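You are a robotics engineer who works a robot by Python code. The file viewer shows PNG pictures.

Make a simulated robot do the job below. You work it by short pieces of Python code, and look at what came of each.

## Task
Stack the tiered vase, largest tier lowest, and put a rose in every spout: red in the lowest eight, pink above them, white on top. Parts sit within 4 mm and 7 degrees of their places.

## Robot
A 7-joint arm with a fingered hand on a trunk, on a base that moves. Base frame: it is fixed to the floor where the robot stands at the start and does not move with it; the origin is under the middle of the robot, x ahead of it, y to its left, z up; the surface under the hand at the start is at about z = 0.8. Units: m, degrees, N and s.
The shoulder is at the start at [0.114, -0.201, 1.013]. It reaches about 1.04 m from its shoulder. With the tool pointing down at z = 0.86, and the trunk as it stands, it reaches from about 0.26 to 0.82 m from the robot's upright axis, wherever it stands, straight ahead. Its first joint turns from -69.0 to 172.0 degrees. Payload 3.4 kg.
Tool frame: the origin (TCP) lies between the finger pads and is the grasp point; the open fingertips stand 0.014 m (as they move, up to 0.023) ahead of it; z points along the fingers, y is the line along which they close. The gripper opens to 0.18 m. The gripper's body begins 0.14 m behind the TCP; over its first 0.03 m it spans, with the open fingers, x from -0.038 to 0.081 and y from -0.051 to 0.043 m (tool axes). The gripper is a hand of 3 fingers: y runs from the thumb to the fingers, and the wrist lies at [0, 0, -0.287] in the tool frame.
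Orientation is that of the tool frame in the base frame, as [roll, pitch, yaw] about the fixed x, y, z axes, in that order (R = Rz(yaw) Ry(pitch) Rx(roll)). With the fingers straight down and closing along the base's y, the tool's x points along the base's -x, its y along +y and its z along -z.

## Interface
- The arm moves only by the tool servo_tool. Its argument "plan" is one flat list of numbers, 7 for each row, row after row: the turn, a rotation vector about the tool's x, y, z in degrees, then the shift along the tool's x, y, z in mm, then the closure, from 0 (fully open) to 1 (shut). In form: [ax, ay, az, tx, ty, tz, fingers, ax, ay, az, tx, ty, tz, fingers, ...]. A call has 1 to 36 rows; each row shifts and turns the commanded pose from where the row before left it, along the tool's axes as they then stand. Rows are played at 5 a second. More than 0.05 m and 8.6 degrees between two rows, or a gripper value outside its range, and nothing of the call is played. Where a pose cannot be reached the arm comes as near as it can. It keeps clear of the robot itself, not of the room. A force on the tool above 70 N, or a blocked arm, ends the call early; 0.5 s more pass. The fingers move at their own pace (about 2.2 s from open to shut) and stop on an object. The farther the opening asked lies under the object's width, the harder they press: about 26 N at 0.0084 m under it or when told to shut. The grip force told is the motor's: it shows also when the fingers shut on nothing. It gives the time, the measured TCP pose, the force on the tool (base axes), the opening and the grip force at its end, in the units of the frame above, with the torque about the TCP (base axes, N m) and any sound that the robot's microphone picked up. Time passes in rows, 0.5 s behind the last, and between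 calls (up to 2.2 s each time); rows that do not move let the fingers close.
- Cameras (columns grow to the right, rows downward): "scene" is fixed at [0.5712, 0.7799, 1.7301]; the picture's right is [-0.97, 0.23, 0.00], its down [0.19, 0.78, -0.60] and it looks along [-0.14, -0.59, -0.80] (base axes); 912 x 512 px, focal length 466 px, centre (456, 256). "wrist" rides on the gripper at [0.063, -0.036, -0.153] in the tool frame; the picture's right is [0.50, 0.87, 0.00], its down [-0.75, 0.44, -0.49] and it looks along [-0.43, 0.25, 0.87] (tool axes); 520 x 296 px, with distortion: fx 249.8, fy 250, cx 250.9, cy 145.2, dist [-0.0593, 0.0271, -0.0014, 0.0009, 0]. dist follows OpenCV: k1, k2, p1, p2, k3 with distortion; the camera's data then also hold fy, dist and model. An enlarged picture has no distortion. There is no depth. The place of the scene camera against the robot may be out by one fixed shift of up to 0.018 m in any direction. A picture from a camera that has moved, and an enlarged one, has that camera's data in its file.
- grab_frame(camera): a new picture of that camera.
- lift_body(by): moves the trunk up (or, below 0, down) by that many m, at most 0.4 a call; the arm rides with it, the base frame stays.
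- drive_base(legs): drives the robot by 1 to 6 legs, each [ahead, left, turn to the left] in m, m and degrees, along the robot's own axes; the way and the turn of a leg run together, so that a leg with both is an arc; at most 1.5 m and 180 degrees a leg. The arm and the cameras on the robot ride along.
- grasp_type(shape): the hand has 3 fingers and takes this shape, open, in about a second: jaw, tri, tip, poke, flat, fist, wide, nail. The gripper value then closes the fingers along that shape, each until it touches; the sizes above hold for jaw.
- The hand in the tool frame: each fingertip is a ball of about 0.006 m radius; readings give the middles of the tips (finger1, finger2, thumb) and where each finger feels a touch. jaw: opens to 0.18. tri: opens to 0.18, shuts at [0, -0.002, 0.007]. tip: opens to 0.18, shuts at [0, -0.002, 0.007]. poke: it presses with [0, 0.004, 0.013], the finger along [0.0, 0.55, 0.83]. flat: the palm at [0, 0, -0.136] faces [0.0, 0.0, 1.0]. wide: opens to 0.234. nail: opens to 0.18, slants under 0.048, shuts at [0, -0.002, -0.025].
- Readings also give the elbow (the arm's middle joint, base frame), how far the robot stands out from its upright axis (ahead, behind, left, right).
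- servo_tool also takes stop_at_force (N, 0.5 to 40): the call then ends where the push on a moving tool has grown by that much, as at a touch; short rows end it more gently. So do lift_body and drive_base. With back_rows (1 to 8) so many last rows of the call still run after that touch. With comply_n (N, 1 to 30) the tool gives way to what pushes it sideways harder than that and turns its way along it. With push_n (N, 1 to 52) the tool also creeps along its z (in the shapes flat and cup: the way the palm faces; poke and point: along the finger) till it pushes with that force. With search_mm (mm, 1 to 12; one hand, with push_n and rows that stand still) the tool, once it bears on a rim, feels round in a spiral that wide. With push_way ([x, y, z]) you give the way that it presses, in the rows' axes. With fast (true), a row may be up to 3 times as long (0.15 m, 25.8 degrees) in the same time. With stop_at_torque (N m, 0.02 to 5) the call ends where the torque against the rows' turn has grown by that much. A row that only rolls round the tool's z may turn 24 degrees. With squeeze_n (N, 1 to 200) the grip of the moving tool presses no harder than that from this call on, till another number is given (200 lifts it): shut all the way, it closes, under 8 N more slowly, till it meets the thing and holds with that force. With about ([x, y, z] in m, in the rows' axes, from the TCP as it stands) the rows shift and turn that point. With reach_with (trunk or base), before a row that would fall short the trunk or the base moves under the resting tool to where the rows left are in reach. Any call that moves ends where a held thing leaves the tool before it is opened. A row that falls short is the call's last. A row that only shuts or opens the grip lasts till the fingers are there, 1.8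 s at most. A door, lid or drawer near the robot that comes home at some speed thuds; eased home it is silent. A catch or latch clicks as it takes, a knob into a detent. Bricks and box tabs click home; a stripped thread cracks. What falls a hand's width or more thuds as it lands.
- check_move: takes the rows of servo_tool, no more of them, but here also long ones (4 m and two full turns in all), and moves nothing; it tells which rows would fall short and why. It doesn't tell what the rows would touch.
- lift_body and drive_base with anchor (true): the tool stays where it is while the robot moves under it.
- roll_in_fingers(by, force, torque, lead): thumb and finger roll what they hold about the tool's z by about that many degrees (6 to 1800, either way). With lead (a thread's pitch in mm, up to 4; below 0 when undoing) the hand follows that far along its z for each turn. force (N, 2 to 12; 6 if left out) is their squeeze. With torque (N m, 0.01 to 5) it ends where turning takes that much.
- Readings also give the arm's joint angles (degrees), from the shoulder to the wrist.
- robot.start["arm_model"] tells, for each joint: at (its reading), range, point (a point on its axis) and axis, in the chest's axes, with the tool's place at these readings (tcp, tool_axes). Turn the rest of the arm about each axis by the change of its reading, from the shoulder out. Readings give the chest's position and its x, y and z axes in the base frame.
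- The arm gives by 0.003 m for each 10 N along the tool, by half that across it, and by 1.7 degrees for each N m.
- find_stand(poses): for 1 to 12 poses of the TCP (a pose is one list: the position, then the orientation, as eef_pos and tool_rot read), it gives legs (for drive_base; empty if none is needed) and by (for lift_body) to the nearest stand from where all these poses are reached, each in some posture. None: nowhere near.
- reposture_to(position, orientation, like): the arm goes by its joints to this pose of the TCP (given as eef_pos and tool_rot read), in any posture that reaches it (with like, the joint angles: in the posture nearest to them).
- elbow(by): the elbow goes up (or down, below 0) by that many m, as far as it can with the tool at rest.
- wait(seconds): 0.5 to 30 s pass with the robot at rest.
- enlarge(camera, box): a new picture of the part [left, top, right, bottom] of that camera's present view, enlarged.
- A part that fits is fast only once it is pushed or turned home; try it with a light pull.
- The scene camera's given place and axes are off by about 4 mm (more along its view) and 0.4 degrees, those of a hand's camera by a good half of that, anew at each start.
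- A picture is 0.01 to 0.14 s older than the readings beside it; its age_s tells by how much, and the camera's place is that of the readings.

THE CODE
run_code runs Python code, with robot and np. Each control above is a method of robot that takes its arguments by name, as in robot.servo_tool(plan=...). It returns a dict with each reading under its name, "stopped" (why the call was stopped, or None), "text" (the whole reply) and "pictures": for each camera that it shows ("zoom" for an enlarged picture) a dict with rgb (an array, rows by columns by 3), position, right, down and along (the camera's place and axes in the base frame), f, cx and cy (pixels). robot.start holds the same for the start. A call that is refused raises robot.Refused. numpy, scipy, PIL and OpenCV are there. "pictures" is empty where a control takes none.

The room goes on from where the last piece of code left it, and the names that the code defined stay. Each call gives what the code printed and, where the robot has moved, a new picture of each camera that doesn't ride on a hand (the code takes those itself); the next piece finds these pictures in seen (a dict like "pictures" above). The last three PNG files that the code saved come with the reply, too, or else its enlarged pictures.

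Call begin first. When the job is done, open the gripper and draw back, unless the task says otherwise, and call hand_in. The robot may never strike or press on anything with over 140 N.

Request:
begin()

```text
The code runs in /workdir/runs/start0.
clock: 0.0
eef_pos: [0.5077, -0.1326, 1.1304]
tool_rot: [179.9, 0.0, -179.9]
contact_force: [0.0, -0.2, -0.1]
moment: [-0.01, 0.02, -0.03]
gripper_width: 0.1803
gripper_force: 0.1
shape: jaw
fingertips: [[0.0836, 0.0482, 0.0068], [-0.083, 0.0481, 0.0068], [-0.0004, -0.0963, 0.0068]]
joint angles: [155.6, 35.7, -96.7, 82.0, -53.6, 115.2, 142.3]
elbow: [0.3418, -0.4022, 1.2538]
trunk travel left (down, up): [-0.125, 0.417]
robot x, y, heading: [0.0017, 0.0001, 0.1]
stands out: [0.617, 0.255, 0.237, 0.481]
chest position: [0.0998, -0.0039, 1.0183]
chest axes: [[0.9468, 0.0012, -0.3217], [0.0, 1.0, 0.0038], [0.3217, -0.0036, 0.9468]]
at 0 s; pictures: scene
```

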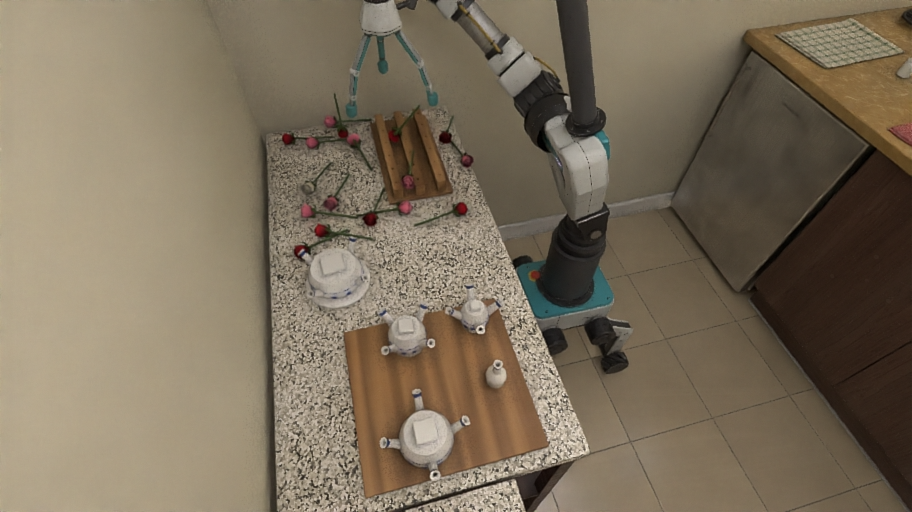

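```python
print(robot.start.keys())
print(robot.start['arm_model'])
from PIL import Image
import cv2
def save(p,name):
    Image.fromarray(p['rgb'] if isinstance(p,dict) else p).save(name)
r=robot.enlarge(camera='scene',box=[260,80,500,260]); save(r['pictures']['zoom'],'a.png')
print({k:v for k,v in r['pictures']['zoom'].items() if k!='rgb'}, r['pictures']['zoom']['rgb'].shape)
r=robot.enlarge(camera='scene',box=[270,230,570,500]); save(r['pictures']['zoom'],'b.png')
r=robot.grab_frame(camera='wrist'); save(r['pictures']['wrist'],'c.png')
print({k:v for k,v in r['pictures']['wrist'].items() if k!='rgb'})
print(r['text'])
```

```text
dict_keys(['stopped', 'text', 'clock', 'eef_pos', 'tool_rot', 'contact_force', 'moment', 'gripper_width', 'gripper_force', 'shape', 'fingertips', 'joint angles', 'elbow', 'trunk travel left (down, up)', 'robot x, y, heading', 'stands out', 'chest position', 'chest axes', 'pictures', 'arm_model'])
{'at': [155.58, 35.74, -96.67, 81.98, -53.63, 115.17, 142.29], 'range': [[-66.0, 170.0], [-23.0, 147.0], [-147.0, 147.0], [2.0, 144.0], [-164.0, 164.0], [-115.0, 115.0], [-172.0, 172.0]], 'point': [[0.015, -0.1222, -0.0001], [0.0149, -0.1971, 0.0002], [0.0531, -0.2643, 0.086], [0.1535, -0.395, 0.3014], [0.2065, -0.3355, 0.3886], [0.2504, -0.1213, 0.5108], [0.2683, -0.1217, 0.4588]], 'axis': [[-0.0012, -1.0, 0.0036], [0.9125, -0.0026, -0.4091], [0.3313, -0.5818, 0.7428], [-0.8784, 0.0971, 0.4679], [0.3872, 0.7185, 0.5778], [-0.7465, 0.6121, -0.261], [0.3251, -0.0067, -0.9456]], 'slides': [False, False, False, False, False, False, False], 'tcp': [0.3438, -0.1233, 0.2392], 'tool_axes': [[-0.9457, 0.0006, -0.3251], [0.0027, 1.0, -0.0062], [0.3251, -0.0067, -0.9456]]}
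{'position': array([0.5712, 0.7799, 1.7301]), 'right': array([-0.9722,  0.2343,  0.    ]), 'down': array([ 0.1869,  0.7756, -0.6029]), 'along': array([-0.1413, -0.5861, -0.7978]), 'f': 1325.0, 'cx': 672.2, 'cy': 500.6, 'age_s': 0.092} (512, 912, 3)
{'position': array([ 0.4447, -0.1675,  1.2816]), 'right': array([-0.4996,  0.8663, -0.    ]), 'down': array([0.7539, 0.4347, 0.4925]), 'along': array([ 0.4267,  0.246 , -0.8703]), 'f': 249.8, 'cx': 250.9, 'cy': 145.2, 'fy': 250.0, 'dist': array([-0.0593,  0.0271, -0.0014,  0.0009,  0.    ]), 'model': 'radial', 'age_s': 0.098}
taken
at 0 s; pictures: a.png, b.png, c.png
```

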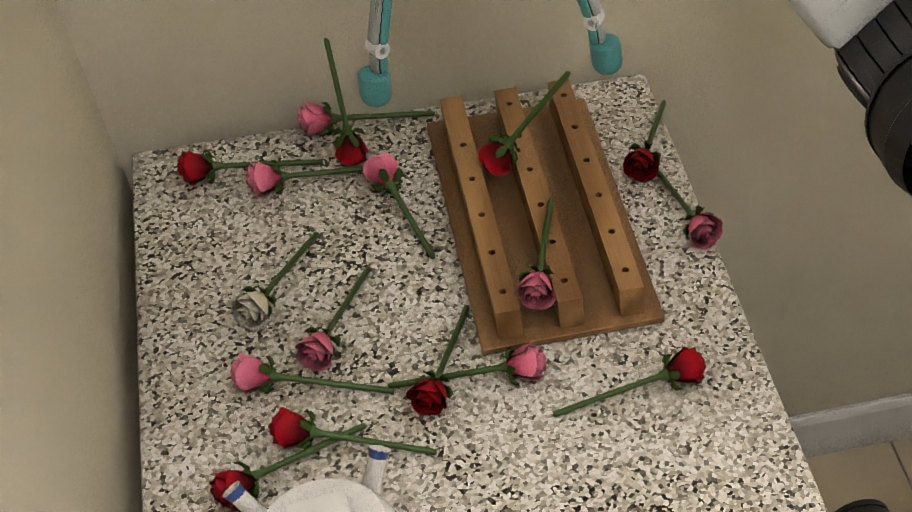

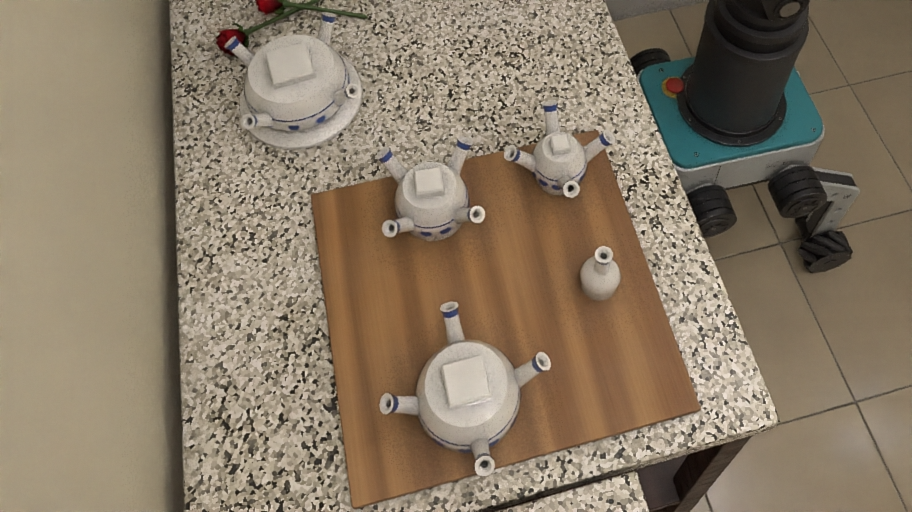

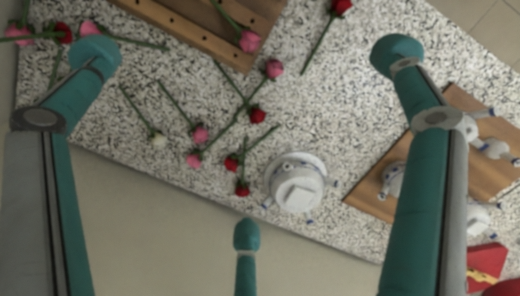

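```python
def zoom(cam,box,name=None):
    r=robot.enlarge(camera=cam,box=[int(b) for b in box]); p=r['pictures']['zoom']
    if name: save(p,name)
    return p
Z={}
Z['base']=zoom('scene',[265,230,417,316],'a.png')
Z['mid']=zoom('scene',[370,280,522,366],'b.png')
Z['big']=zoom('scene',[370,355,540,485],'c.png')
```

```text
at 0 s; pictures: a.png, b.png, c.png
```

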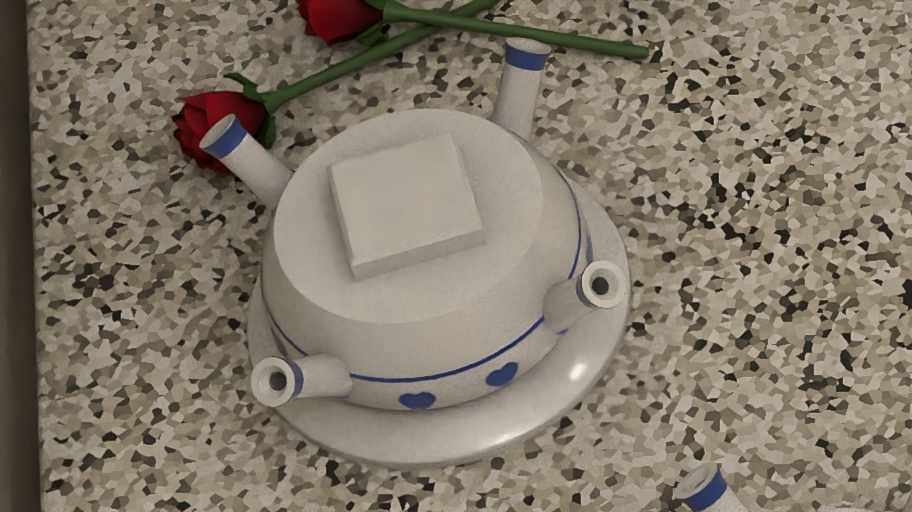

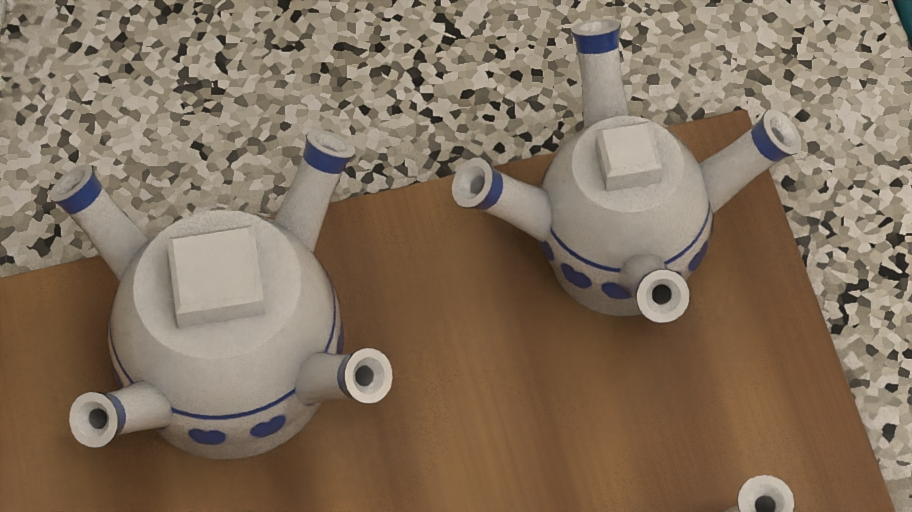

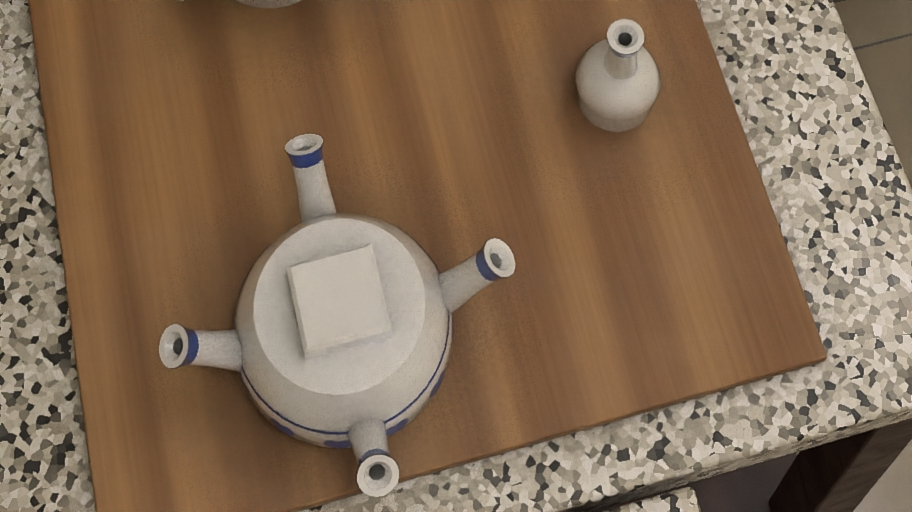

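```python
import time
from scipy.spatial.transform import Rotation as Ro
from scipy.optimize import least_squares
np.set_printoptions(precision=4,suppress=True,linewidth=160)
def ray(p,u,v):
    x=(u-p['cx'])/p['f']; y=(v-p['cy'])/p.get('fy',p['f'])
    if 'dist' in p and p['dist'] is not None:
        K=np.array([[p['f'],0,p['cx']],[0,p.get('fy',p['f']),p['cy']],[0,0,1]])
        x,y=cv2.undistortPoints(np.array([[[u,v]]],float),K,np.array(p['dist'],float))[0,0]
    d=x*np.array(p['right'])+y*np.array(p['down'])+np.array(p['along'])
    return np.array(p['position'],float), d/np.linalg.norm(d)
def onz(p,u,v,z=0.8):
    o,d=ray(p,u,v); return o+d*(z-o[2])/d[2]
def proj(p,X):
    X=np.atleast_2d(X)-np.array(p['position'])
    x=X@np.array(p['right']); y=X@np.array(p['down']); z=X@np.array(p['along'])
    x=x/z;y=y/z
    if 'dist' in p and p['dist'] is not None:
        k1,k2,p1,p2,k3=p['dist']; r2=x*x+y*y; s=1+k1*r2+k2*r2*r2+k3*r2**3
        x,y=x*s+2*p1*x*y+p2*(r2+2*x*x), y*s+p1*(r2+2*y*y)+2*p2*x*y
    return np.stack([p['cx']+p['f']*x,p['cy']+p.get('fy',p['f'])*y],-1)
def tri(obs):
    A=np.zeros((3,3));b=np.zeros(3);rs=[]
    for p,u,v in obs:
        o,d=ray(p,u,v); M=np.eye(3)-np.outer(d,d); A+=M; b+=M@o; rs.append((o,M))
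    X=np.linalg.solve(A,b)
    return X,[round(float(np.linalg.norm(M@(X-o)))*1000,2) for o,M in rs]
S0=robot.start['pictures']['scene']
for n,uv,z in [('base',(333,263),0.89),('t2',(425,430),0.87),('t3',(405,326),0.87),('t4',(475,305),0.86),('top',(497,364),0.87),('tbl1',(588,453),.8),('tbl2',(448,106),.8),('tbl3',(265,134),.8),('tbl4',(278,510),.8),('rack',(390,203),.8),('rack',(453,193),.8),('rack',(372,123),.8),('board',(344,333),.8),('board',(495,298),.8),('board',(548,447),.8),('board',(365,497),.8)]:
    print(n,onz(S0,*uv,z))
Z['hand']=zoom('scene',[310,0,480,125],'a.png')
Z['w']=zoom('wrist',[170,90,390,230],'b.png')
```

```text
base [0.6943 0.1174 0.89  ]
t2 [0.5655 0.5176 0.87  ]
t3 [0.5646 0.3005 0.87  ]
t4 [0.4082 0.2798 0.86  ]
top [0.4028 0.4261 0.87  ]
tbl1 [0.2728 0.6106 0.8   ]
tbl2 [ 0.2865 -0.5142  0.8   ]
tbl3 [ 0.8741 -0.5069  0.8   ]
tbl4 [0.8454 0.5713 0.8   ]
rack [ 0.5396 -0.1226  0.8   ]
rack [ 0.363  -0.1194  0.8   ]
rack [ 0.5424 -0.4834  0.8   ]
board [0.699 0.247 0.8  ]
board [0.3465 0.2379 0.8   ]
board [0.3427 0.5825 0.8   ]
board [0.693  0.5866 0.8   ]
at 0 s; pictures: a.png, b.png
```

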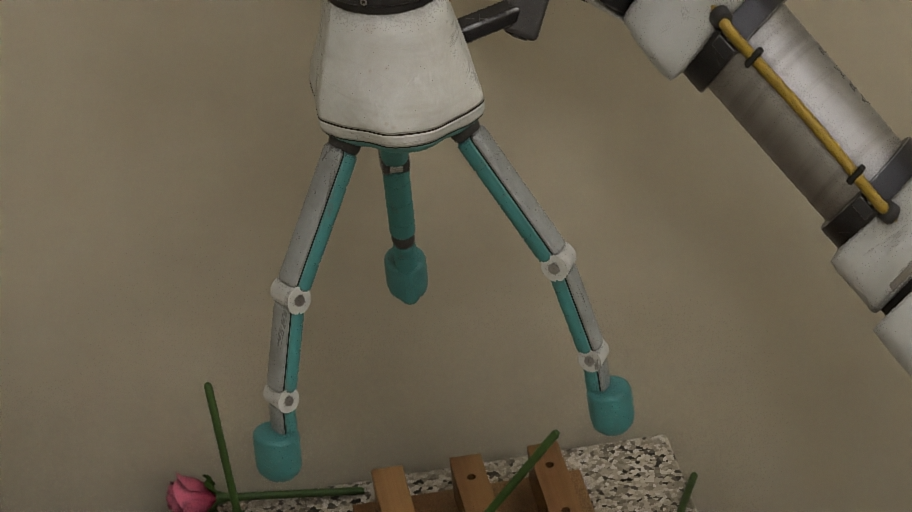

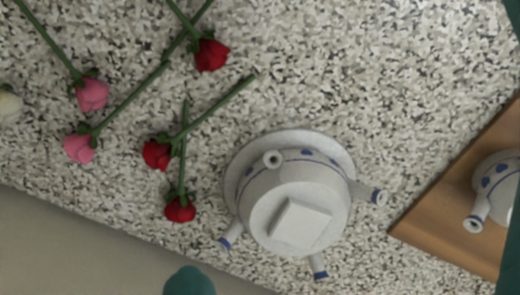

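```python
ST={'r':robot.start,'g':0.0}
def upd(r):
    if 'eef_pos' in r: ST['r']=r
    return r
def pose(r=None):
    r=r or ST['r']
    return np.array(r['eef_pos'],float), Ro.from_euler('xyz',r['tool_rot'],degrees=True).as_matrix()
def eul(R): return Ro.from_matrix(R).as_euler('xyz',degrees=True)
def rows_between(p0,R0,p1,R1,g,step=0.04,astep=7.0,n=None):
    rv=Ro.from_matrix(R0.T@R1).as_rotvec()
    if n is None: n=max(1,int(np.ceil(np.linalg.norm(p1-p0)/step-1e-9)),int(np.ceil(np.degrees(np.linalg.norm(rv))/astep-1e-9)))
    rows=[];R=R0.copy();dR=Ro.from_rotvec(rv/n).as_matrix()
    for i in range(n):
        t=R.T@((p1-p0)/n)
        rows.append(list(np.degrees(rv/n))+list(t*1000)+[g]); R=R@dR
    return rows
def flat(rows): return [float(x) for r in rows for x in r]
def brief(r=None):
    r=r or ST['r']
    print('pos',np.array(r['eef_pos']),'rot',r['tool_rot'],'F',r['contact_force'],'w',r['gripper_width'],'gf',r['gripper_force'],'stop',r['stopped'])
def servo(rows,**kw):
    r=None
    for i in range(0,len(rows),36):
        r=upd(robot.servo_tool(plan=flat(rows[i:i+36]),**kw)); ST['g']=rows[min(i+35,len(rows)-1)][6]
        if r['stopped']: print('STOPPED:',r['stopped']); break
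    return r
def check(p1,R1):
    p0,R0=pose(); rows=rows_between(p0,R0,np.array(p1,float),R1,ST['g'],step=0.1,astep=15)
    return robot.check_move(plan=flat(rows))
def move(p1,R1=None,g=None,step=0.04,astep=7.0,**kw):
    p0,R0=pose(); p1=np.array(p1,float)
    if R1 is None: R1=R0
    if g is None: g=ST['g']
    r=servo(rows_between(p0,R0,p1,R1,g,step,astep),**kw)
    return r
def err(p1,R1):
    p,R=pose(); return (p-np.array(p1))*1000, np.degrees(Ro.from_matrix(R@R1.T).as_rotvec())
def grip(g,**kw):
    return servo([[0,0,0,0,0,0,g]],**kw)
def Rz(a): return Ro.from_euler('z',a,degrees=True).as_matrix()
def Ry(a): return Ro.from_euler('y',a,degrees=True).as_matrix()
def Rx(a): return Ro.from_euler('x',a,degrees=True).as_matrix()
RD=np.diag([-1.,1,-1])
def down(yaw=0): return Rz(yaw)@RD
def wrist(name=None):
    p=robot.grab_frame(camera='wrist')['pictures']['wrist']; p['tp']=pose()
    if name: save(p,name)
    return p
p,R=pose(); print(R)
tips=np.array(ST['r']['fingertips'])@R.T+p
print(proj(Z['hand'],tips))
r=grip(1.0); r=grip(1.0); print(r['text'])
Z['hand2']=zoom('scene',[310,0,480,125],'a.png')
w=wrist('b.png'); zz=zoom('wrist',[190,100,330,180],'c.png')
p,R=pose();tips=np.array(ST['r']['fingertips'])@R.T+p
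print(proj(Z['hand2'],tips),proj(zz,tips))
```

```text
[[-1.     -0.0017 -0.    ]
 [-0.0017  1.      0.0017]
 [ 0.      0.0017 -1.    ]]
[[593.7404 421.5141]
 [278.2209 466.9388]
 [397.6041 294.6216]]
clock: 7.0
eef_pos: [0.5074, -0.1315, 1.1315]
tool_rot: [179.9, 0.0, -179.9]
contact_force: [-0.2, -0.4, 0.6]
mean force: [-0.41, 0.15, 0.16]
moment: [0.01, -0.03, 0.02]
gripper_width: 0.0
gripper_force: 26.0
shape: jaw
fingertips: [[0.0036, 0.0052, 0.0071], [-0.0032, 0.0048, 0.0065], [0.0001, 0.0004, 0.006]]
joint angles: [155.6, 35.6, -96.6, 81.9, -53.4, 115.2, 142.5]
elbow: [0.3409, -0.3997, 1.2559]
joints allow a turn about the tool's z of: [40.0, -310.0]
trunk travel left (down, up): [-0.125, 0.417]
robot x, y, heading: [0.0017, 0.0001, 0.1]
stands out: [0.616, 0.255, 0.237, 0.48]
chest position: [0.0998, -0.0039, 1.0183]
chest axes: [[0.9468, 0.0012, -0.3217], [0.0, 1.0, 0.0038], [0.3217, -0.0036, 0.9468]]
[[432.3602 395.8595]
 [419.5307 396.2207]
 [424.3073 389.8525]] [[251.7368  87.8854]
 [232.1293 115.9444]
 [220.8867  93.3216]]
at 7 s; pictures: scene, a.png, b.png, c.png
```

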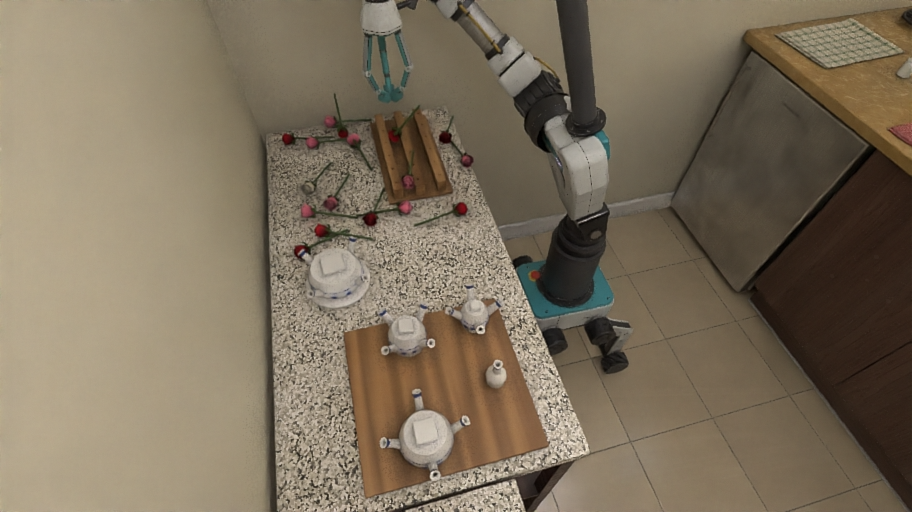

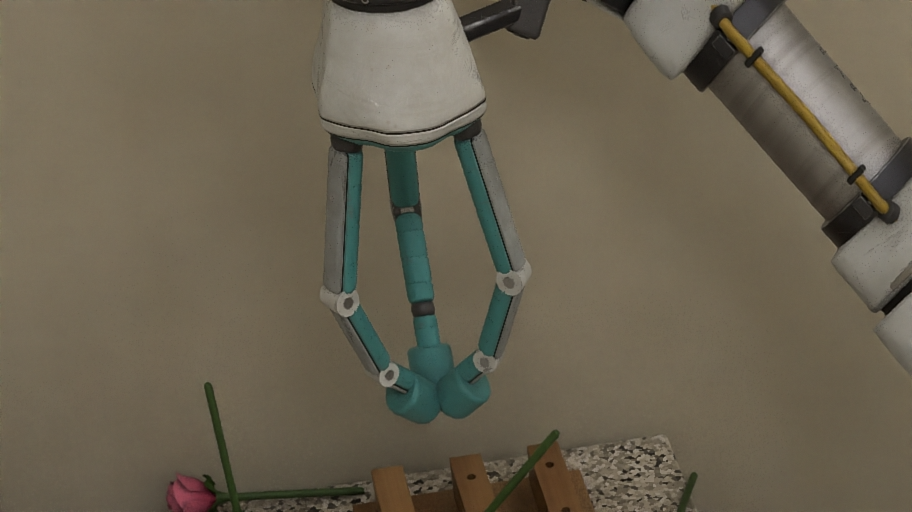

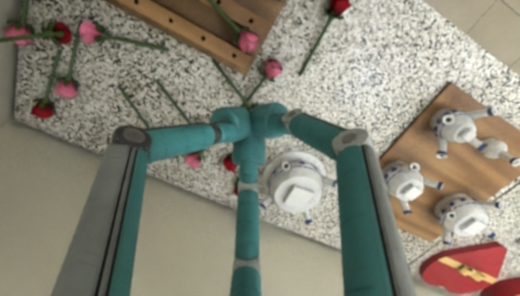

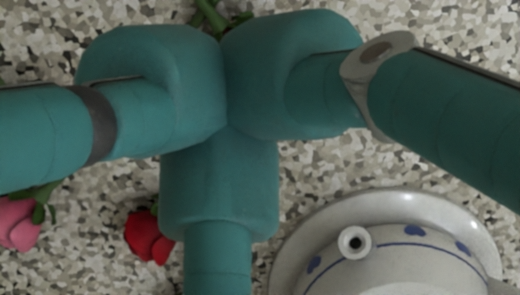

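```python
r=grip(0.0); r=grip(0.0)
r=upd(robot.lift_body(by=0.2,anchor=True)); print(r['text'])
SV=[]
def snap(name=None):
    w=wrist(name); SV.append(w); return w
w=snap('a.png')
c=check([0.5,-0.35,1.08],down(0)); print(c['text'])
```

```text
clock: 12.0
eef_pos: [0.5064, -0.1304, 1.132]
tool_rot: [179.9, -0.1, -179.9]
contact_force: [0.4, 0.1, 0.4]
moment: [-0.01, -0.02, -0.01]
gripper_width: 0.1797
gripper_force: 0.1
shape: jaw
fingertips: [[0.085, 0.0481, 0.0075], [-0.0845, 0.048, 0.0081], [0.0001, -0.0961, 0.0069]]
joint angles: [127.6, 39.2, -109.0, 92.8, -63.8, 92.9, 139.8]
elbow: [0.3002, -0.4181, 1.3902]
trunk travel left (down, up): [-0.325, 0.217]
robot x, y, heading: [0.0017, 0.0001, 0.1]
stands out: [0.607, 0.255, 0.237, 0.508]
chest position: [0.0193, -0.0042, 1.2181]
chest axes: [[0.9984, 0.0002, -0.0557], [0.0, 1.0, 0.0039], [0.0557, -0.0039, 0.9984]]
every row is in reach
fingertips at the last pose, as now bent (base frame): [[0.416, -0.302, 1.072], [0.584, -0.303, 1.072], [0.499, -0.446, 1.073]]
at 12 s; pictures: scene, a.png
```

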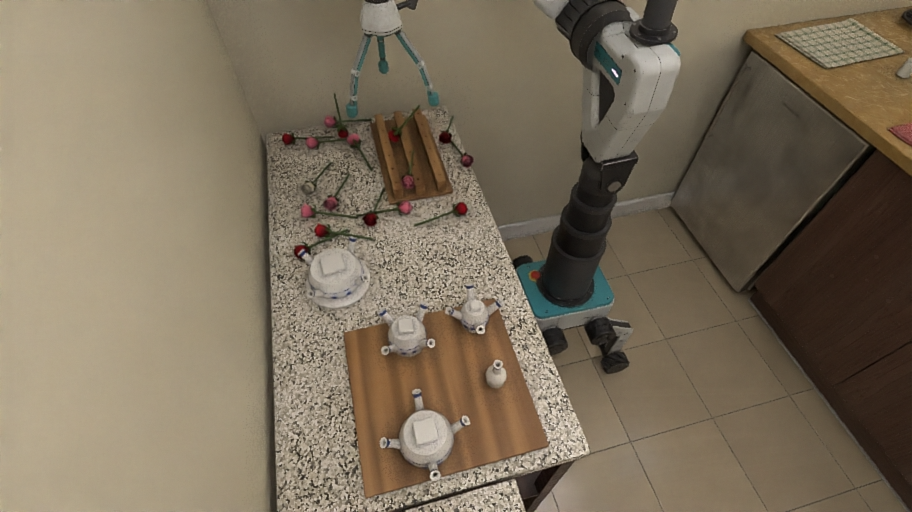

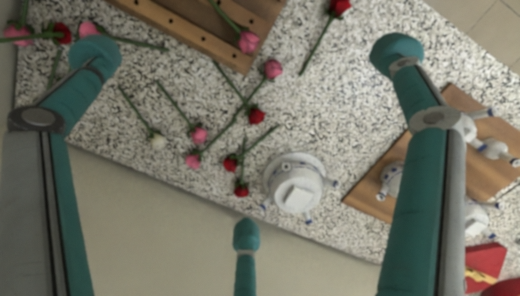

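```python
for uv in [(505,240),(600,219),(668,207),(740,292),(900,462)]:
    print(uv,onz(S0,*uv,0.0))
Z['corner']=zoom('scene',[180,0,480,170],'b.png')
r=move([0.55,-0.25,1.10],down(0)); brief(); print(err([0.55,-0.25,1.10],down(0)))
w=snap('a.png')
```

```text
(505, 240) [ 0.0146 -0.5294  0.    ]
(600, 219) [-0.4824 -0.5473  0.    ]
(668, 207) [-0.8504 -0.5419  0.    ]
(740, 292) [-0.9032 -0.0055  0.    ]
(900, 462) [-1.0304  0.7478  0.    ]
pos [ 0.5516 -0.2468  1.0985] rot [-180.0, -0.1, -179.8] F [-0.6, 0.1, -0.1] w 0.1797 gf 0.1 stop None
(array([ 1.6,  3.2, -1.5]), array([-0.0002,  0.1   ,  0.2   ]))
at 13 s; pictures: scene, b.png, a.png
```

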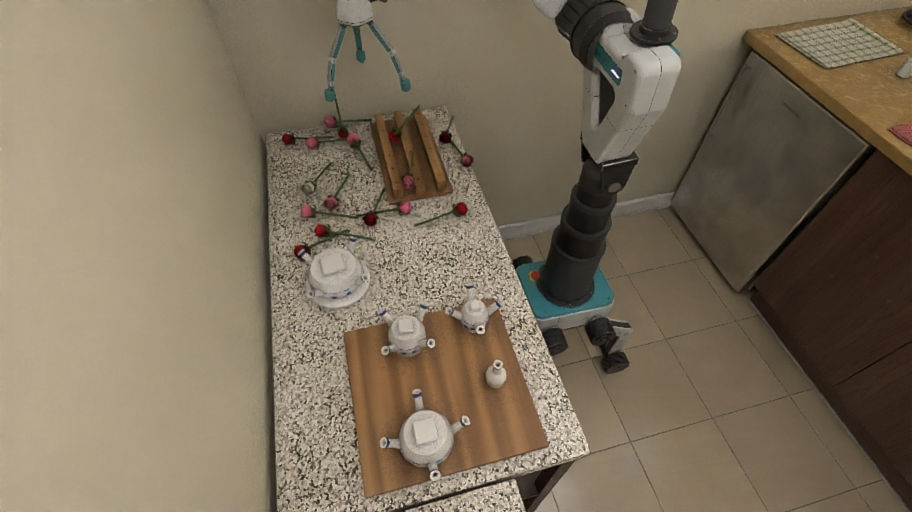

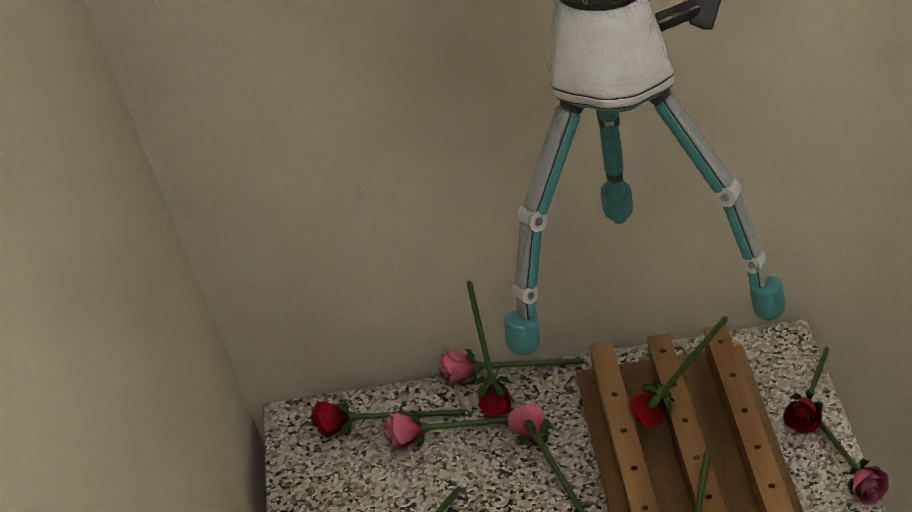

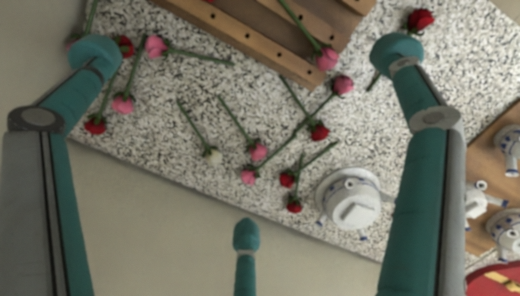

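```python
print(ST['r']['text'])
AM=robot.start['arm_model']
Q0=np.array(AM['at']);PT=np.array(AM['point']);AX=np.array(AM['axis']);AX/=np.linalg.norm(AX,axis=1)[:,None];RNG=np.array(AM['range'])
TCP0=np.array(AM['tcp']);TA0=Ro.from_matrix(np.array(AM['tool_axes']).T).as_matrix()
def chest(r=None):
    r=r or ST['r']
    return np.array(r['chest position']),Ro.from_matrix(np.array(r['chest axes']).T).as_matrix()
def fk(q,ch=None,full=False):
    cp,cR=ch or chest()
    R=cR.copy();t=cp.copy();pts=[];axs=[]
    for i in range(7):
        pts.append(R@PT[i]+t); axs.append(R@AX[i])
        Ri=Ro.from_rotvec(AX[i]*np.radians(q[i]-Q0[i])).as_matrix()
        t=t+R@(PT[i]-Ri@PT[i]); R=R@Ri
    p=R@TCP0+t; Rt=R@TA0
    return (p,Rt,np.array(pts),np.array(axs)) if full else (p,Rt)
p,R,pts,axs=fk(ST['r']['joint angles'],full=True); print(p,eul(R)); print(pts)
print(np.linalg.norm(np.diff(pts,axis=0),axis=1))
```

```text
clock: 13.5
eef_pos: [0.5516, -0.2468, 1.0985]
tool_rot: [-180.0, -0.1, -179.8]
contact_force: [-0.6, 0.1, -0.1]
moment: [0.0, -0.02, 0.02]
gripper_width: 0.1797
gripper_force: 0.1
shape: jaw
fingertips: [[0.085, 0.0481, 0.0075], [-0.0845, 0.048, 0.0081], [0.0001, -0.0961, 0.0069]]
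joint angles: [124.3, 49.6, -111.0, 86.7, -70.6, 94.6, 124.1]
elbow: [0.2748, -0.4736, 1.3485]
joints allow a turn about the tool's z of: [50.0, -290.0]
the forearm leant on something, up to 13 N
trunk travel left (down, up): [-0.325, 0.217]
robot x, y, heading: [0.0017, 0.0004, 0.1]
stands out: [0.644, 0.255, 0.237, 0.557]
chest position: [0.0211, -0.001, 1.218]
chest axes: [[0.9984, 0.0003, -0.0568], [-0.0002, 1.0, 0.0011], [0.0568, -0.0011, 0.9984]]
[ 0.5471 -0.2441  1.1016] [-179.846     0.1649 -179.9417]
[[ 0.0361 -0.1232  1.2169]
 [ 0.036  -0.1981  1.2171]
 [ 0.0999 -0.286   1.2563]
 [ 0.2744 -0.4715  1.3495]
 [ 0.3844 -0.4335  1.3695]
 [ 0.5463 -0.2433  1.3888]
 [ 0.5464 -0.2434  1.3338]]
[0.0749 0.1155 0.2712 0.1181 0.2505 0.055 ]
at 13 s; pictures: none, as the robot has not moved
```

```python
r=move([0.51,-0.10,1.12],down(0)); print(r['text'])
```

```text
clock: 15.8
eef_pos: [0.5089, -0.1017, 1.1206]
tool_rot: [180.0, 0.2, 179.9]
contact_force: [0.2, 0.7, 0.5]
moment: [0.01, 0.0, -0.01]
gripper_width: 0.1797
gripper_force: 0.0
shape: jaw
fingertips: [[0.085, 0.0481, 0.0075], [-0.0845, 0.048, 0.0081], [0.0001, -0.0961, 0.0069]]
joint angles: [125.9, 35.6, -108.4, 92.4, -64.1, 90.9, 142.8]
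elbow: [0.3193, -0.4041, 1.3917]
joints allow a turn about the tool's z of: [30.0, -320.0]
the forearm leant on something, up to 13 N
trunk travel left (down, up): [-0.325, 0.217]
robot x, y, heading: [0.0017, -0.0001, 0.1]
stands out: [0.609, 0.255, 0.238, 0.487]
chest position: [0.0215, -0.005, 1.2187]
chest axes: [[0.9985, 0.0002, -0.0546], [0.0, 1.0, 0.0041], [0.0546, -0.0041, 0.9985]]
at 16 s; pictures: scene
```

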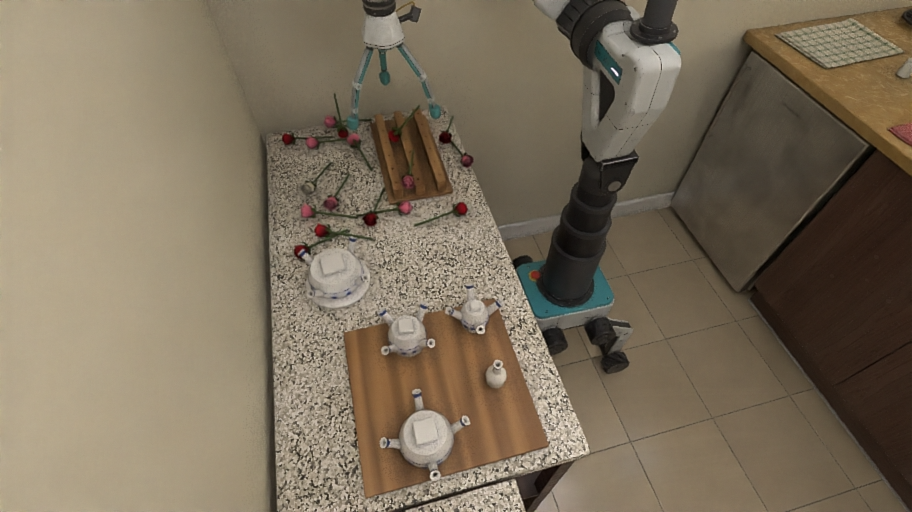

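```python
KN=('clock','eef_pos','tool_rot','contact_force','moment','gripper_width','gripper_force','shape','fingertips:','joint angles','elbow:','joints allow','trunk travel','robot x','stands out','chest ','mean force')
def odd(r):
    for l in r['text'].split('\n'):
        if not l.startswith(KN): print('  >>',l)
def upd(r):
    if 'eef_pos' in r: ST['r']=r; odd(r)
    return r
r=upd(robot.wait(seconds=0.5))
Z['bs']=zoom('scene',[470,220,700,400],'a.png')
Z['leg']=zoom('scene',[440,400,640,512],'b.png')
for uv in [(556,352),(615,372),(601,345),(523,270),(530,510),(570,465)]:
    print(uv,onz(S0,*uv,0.0))
print(proj(S0,[[0.3,0.58,0],[0.3,0.58,0.7],[0.255,0.237,0],[0,0.237,0],[-0.255,0.237,0]]))
```

```text
(556, 352) [-0.0133  0.0745  0.    ]
(615, 372) [-0.2074  0.2087  0.    ]
(601, 345) [-0.2024  0.0883  0.    ]
(523, 270) [-0.013 -0.342  0.   ]
(530, 510) [0.2735 0.5865 0.    ]
(570, 465) [0.0928 0.4872 0.    ]
[[521.7635 509.9704]
 [559.343  453.9492]
 [504.1549 406.4186]
 [568.0843 390.8948]
 [629.4758 375.9873]]
at 16 s; pictures: scene, a.png, b.png
```

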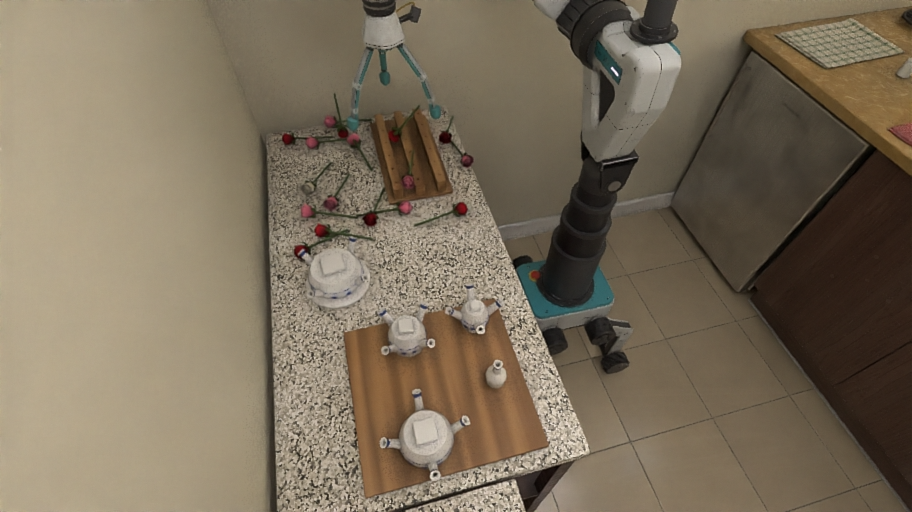

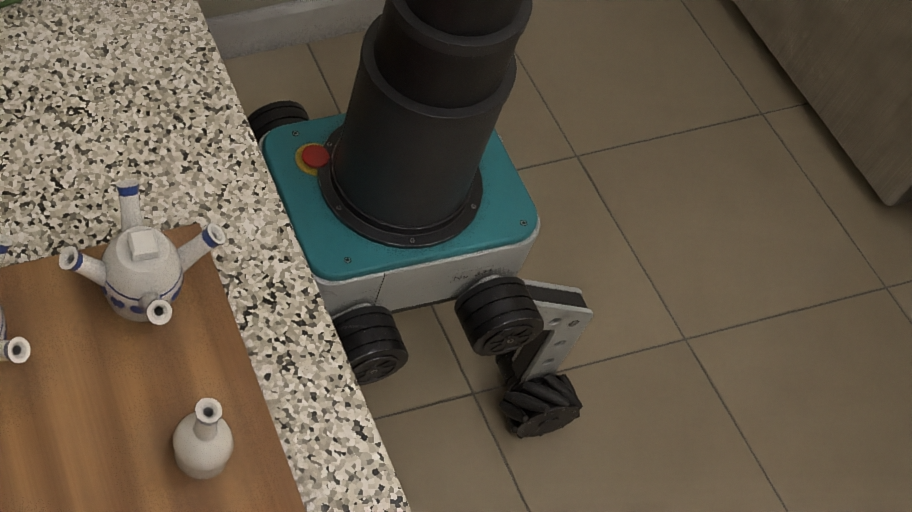

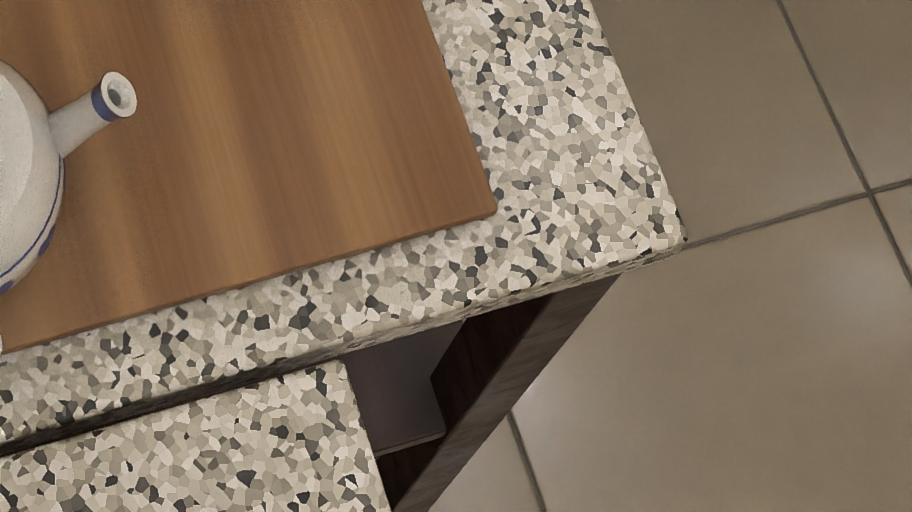

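```python
r=upd(robot.drive_base(legs=[[0,0.3,0]])); print(r['text'])
w=snap('a.png')
```

```text
clock: 19.3
eef_pos: [0.5086, 0.1878, 1.1196]
tool_rot: [179.3, 0.2, 179.2]
contact_force: [-0.4, 0.0, -0.6]
moment: [0.04, -0.01, -0.01]
gripper_width: 0.1797
gripper_force: 0.1
shape: jaw
fingertips: [[0.085, 0.0481, 0.0075], [-0.0845, 0.048, 0.0081], [0.0001, -0.0961, 0.0069]]
joint angles: [125.9, 36.1, -108.5, 92.5, -64.1, 90.9, 142.5]
elbow: [0.3142, -0.1021, 1.3882]
trunk travel left (down, up): [-0.326, 0.216]
robot x, y, heading: [0.0015, 0.3026, -0.9]
stands out: [0.609, 0.27, 0.25, 0.499]
chest position: [0.0208, 0.2924, 1.2201]
chest axes: [[0.9985, -0.0096, -0.0546], [0.0102, 0.9999, 0.011], [0.0545, -0.0115, 0.9984]]
at 19 s; pictures: scene, a.png
```

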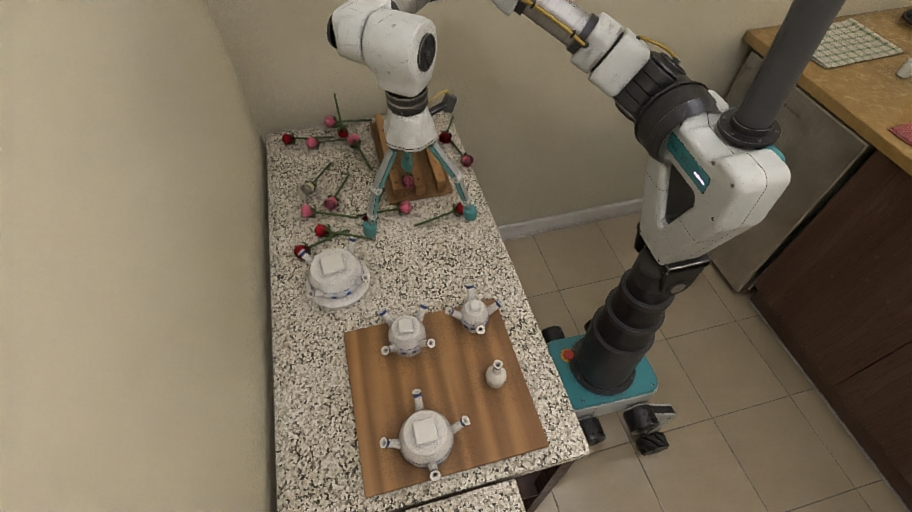

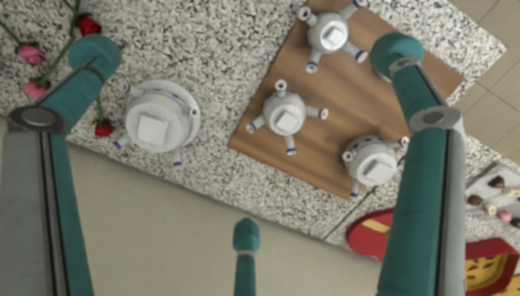

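```python
def ik_step(q,p1,R1,ch,it=30,W=None):
    q=np.array(q,float)
    for k in range(it):
        p,R,pts,axs=fk(q,ch,True)
        e=np.r_[p1-p,0.3*Ro.from_matrix(R1@R.T).as_rotvec()]
        if np.linalg.norm(e)<1e-4: break
        J=np.vstack([np.cross(axs,p-pts).T,0.3*axs.T])
        act=np.ones(7)
        for _ in range(3):
            Ja=J*act
            dq=np.degrees(Ja.T@np.linalg.solve(Ja@Ja.T+1e-4*np.eye(6),e))
            bad=((q>=RNG[:,1]-1e-6)&(dq>0))|((q<=RNG[:,0]+1e-6)&(dq<0))
            if not bad.any(): break
            act[bad]=0
        m=np.abs(dq).max()
        if m>10: dq*=10/m
        q=np.clip(q+dq,RNG[:,0],RNG[:,1])
    return q,np.linalg.norm(e)
def sim(p1,R1,q=None,p0=None,R0=None,ch=None):
    ch=ch or chest()
    q=np.array(ST['r']['joint angles'] if q is None else q,float)
    if p0 is None: p0,R0=fk(q,ch)
    p1=np.array(p1,float); rv=Ro.from_matrix(R0.T@R1).as_rotvec()
    n=max(1,int(np.linalg.norm(p1-p0)/0.03)+1,int(np.degrees(np.linalg.norm(rv))/6)+1)
    P=[];E=0
    for i in range(1,n+1):
        q,e=ik_step(q,p0+(p1-p0)*i/n,R0@Ro.from_rotvec(rv*i/n).as_matrix(),ch); E=max(E,e)
        P.append(fk(q,ch,True)[2])
    return q,E,np.array(P)
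def safe(p1,R1,verbose=False):
    q,E,P=sim(p1,R1)
    ymin=P[:,2:,1].min(); xmax=P[:,2:,0].max()
    c=check(p1,R1)['text']
    ok=c.startswith('every row is in reach') and ymin>-0.41 and xmax<0.79
    if verbose or not ok: print('safe?',ok,'q',q.round(0),'E',round(E,4),'ymin',round(ymin,3),'xmax',round(xmax,3),'|',c.split('\nfingertips')[0])
    return ok
def smove(p1,R1=None,**kw):
    if R1 is None: R1=pose()[1]
    if not safe(p1,R1): raise RuntimeError('unsafe')
    return move(p1,R1,**kw)
CAL=[]
def calshot():
    robot.wait(seconds=0.6)
    r=upd(robot.wait(seconds=0.5))
    z=zoom('wrist',[120,30,400,190]); z['tp']=pose(); CAL.append(z)
    w=snap()
    return z
calshot()
for pp,RR in [([0.55,0.2,1.05],down(45)),([0.55,0.25,1.05],down(100)),([0.55,0.15,1.05],down(160))]:
    smove(pp,RR); brief(); print(sim(pp,RR)[0],ST['r']['joint angles']); calshot()
save(CAL[-1],'a.png');save(CAL[-2],'b.png');save(SV[-1],'c.png')
```

```text
pos [0.551  0.1952 1.0495] rot [-179.9, 0.2, -135.4] F [-1.0, 0.4, 0.0] w 0.1797 gf 0.1 stop None
[ 115.009    35.1271 -105.5925   87.2009  -71.7807   88.3817   93.7234] [115.5, 35.7, -105.6, 88.5, -72.1, 88.3, 94.7]
pos [0.5507 0.2535 1.0496] rot [179.7, 0.0, -80.1] F [0.0, -0.3, -0.3] w 0.1797 gf 0.1 stop None
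[ 111.6457   28.538  -100.619    84.2516  -73.5273   90.2638   43.5758] [112.0, 27.9, -100.5, 84.6, -73.3, 90.5, 44.6]
pos [0.548  0.1513 1.0516] rot [179.6, -0.1, -19.7] F [-0.3, 0.0, -0.3] w 0.1797 gf 0.0 stop None
[111.5107  40.8593 -98.8703  88.2447 -76.282   93.7525 -23.8907] [112.1, 40.6, -98.8, 89.2, -76.3, 94.2, -23.0]
at 31 s; pictures: scene, a.png, b.png, c.png
```

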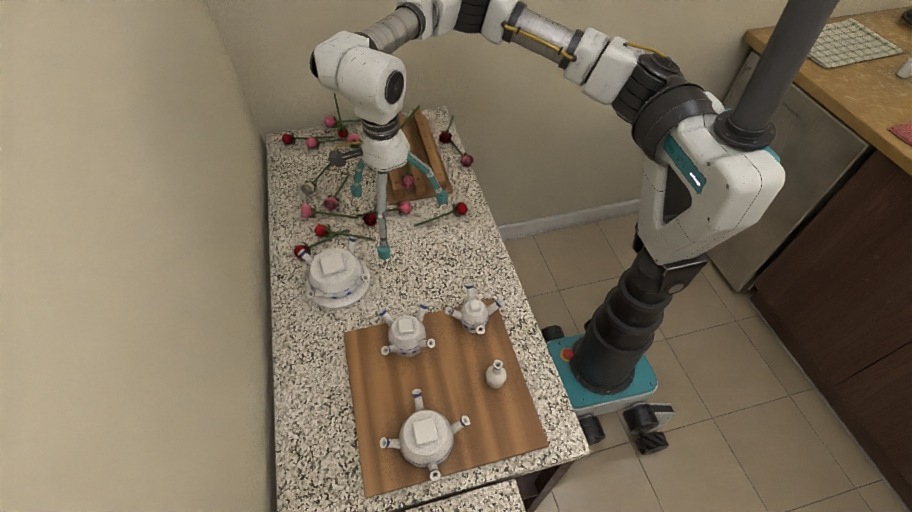

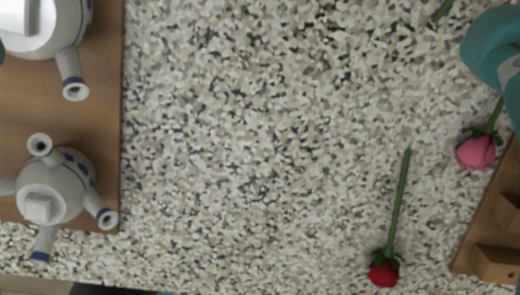

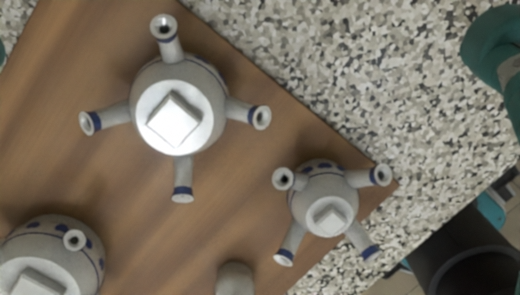

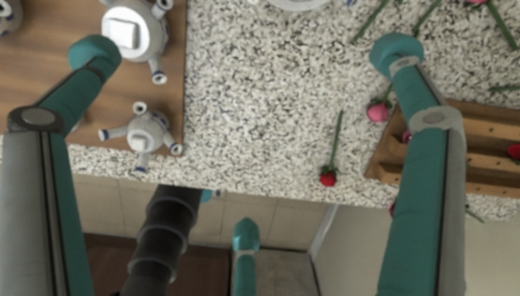

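```python
w=SV[-1]; p,R=w['tp']
CP=R.T@(w['position']-p); CA=R.T@w['along']; CR=R.T@w['right']; CD=R.T@w['down']
print(CP,CA,CR,CD)
for w in SV:
    p,R=w['tp']; print(R.T@(w['position']-p),R.T@w['along'],R.T@w['right'])
def lookpose(T,dist,R):
    return np.array(T,float)-R@CA*dist-R@CP
T=[0.48,0.08,0.8]
CAL=[]
for yaw,tx,ty,d in [(160,0,0,0.36),(160,10,15,0.30),(210,0,0,0.36),(240,10,20,0.33),(110,0,0,0.36),(70,12,20,0.32),(30,0,0,0.36),(0,0,0,0.40),(0,12,20,0.30)]:
    R=down(yaw)@Rx(tx)@Ry(ty); p=lookpose(T,d,R)
    print(yaw,p,(R@CA).round(2))
    smove(p,R); calshot()
save(CAL[1],'a.png');save(CAL[3],'b.png');save(CAL[-1],'c.png')
```

```text
[ 0.0637 -0.0386 -0.153 ] [-0.4238  0.2485  0.871 ] [ 0.5009  0.8655 -0.0032] [-0.7547  0.4349 -0.4914]
[ 0.0616 -0.0374 -0.1512] [-0.4253  0.2463  0.8709] [ 0.4991  0.8666 -0.0015]
[ 0.0629 -0.0376 -0.1522] [-0.4259  0.244   0.8713] [ 0.4963  0.8682 -0.0006]
[ 0.0616 -0.0361 -0.1529] [-0.4251  0.2438  0.8717] [0.4997 0.8662 0.0014]
[ 0.062  -0.0378 -0.154 ] [-0.4252  0.2485  0.8703] [ 0.502   0.8648 -0.0017]
[ 0.062  -0.0358 -0.1531] [-0.4271  0.2458  0.8702] [0.5001 0.866  0.0009]
[ 0.0627 -0.0378 -0.1524] [-0.4267  0.2471  0.8699] [ 0.4999  0.8661 -0.0008]
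[ 0.0637 -0.0386 -0.153 ] [-0.4238  0.2485  0.871 ] [ 0.5009  0.8655 -0.0032]
160 [0.5809 0.0974 0.9606] [-0.48 -0.09 -0.87]
160 [0.5162 0.0821 0.9254] [-0.2  -0.01 -0.98]
210 [0.5315 0.1685 0.9606] [-0.24 -0.43 -0.87]
240 [0.4787 0.1103 0.9576] [ 0.02 -0.13 -0.99]
110 [0.5582 0.0139 0.9606] [-0.38  0.31 -0.87]
70 [0.4813 0.0534 0.9481] [-0.01  0.11 -0.99]
30 [ 0.4285 -0.0085  0.9606] [ 0.24  0.43 -0.87]
0 [0.3742 0.0192 0.9954] [ 0.42  0.25 -0.87]
0 [0.4574 0.0705 0.9282] [ 0.1   0.04 -0.99]
at 59 s; pictures: scene, a.png, b.png, c.png
```

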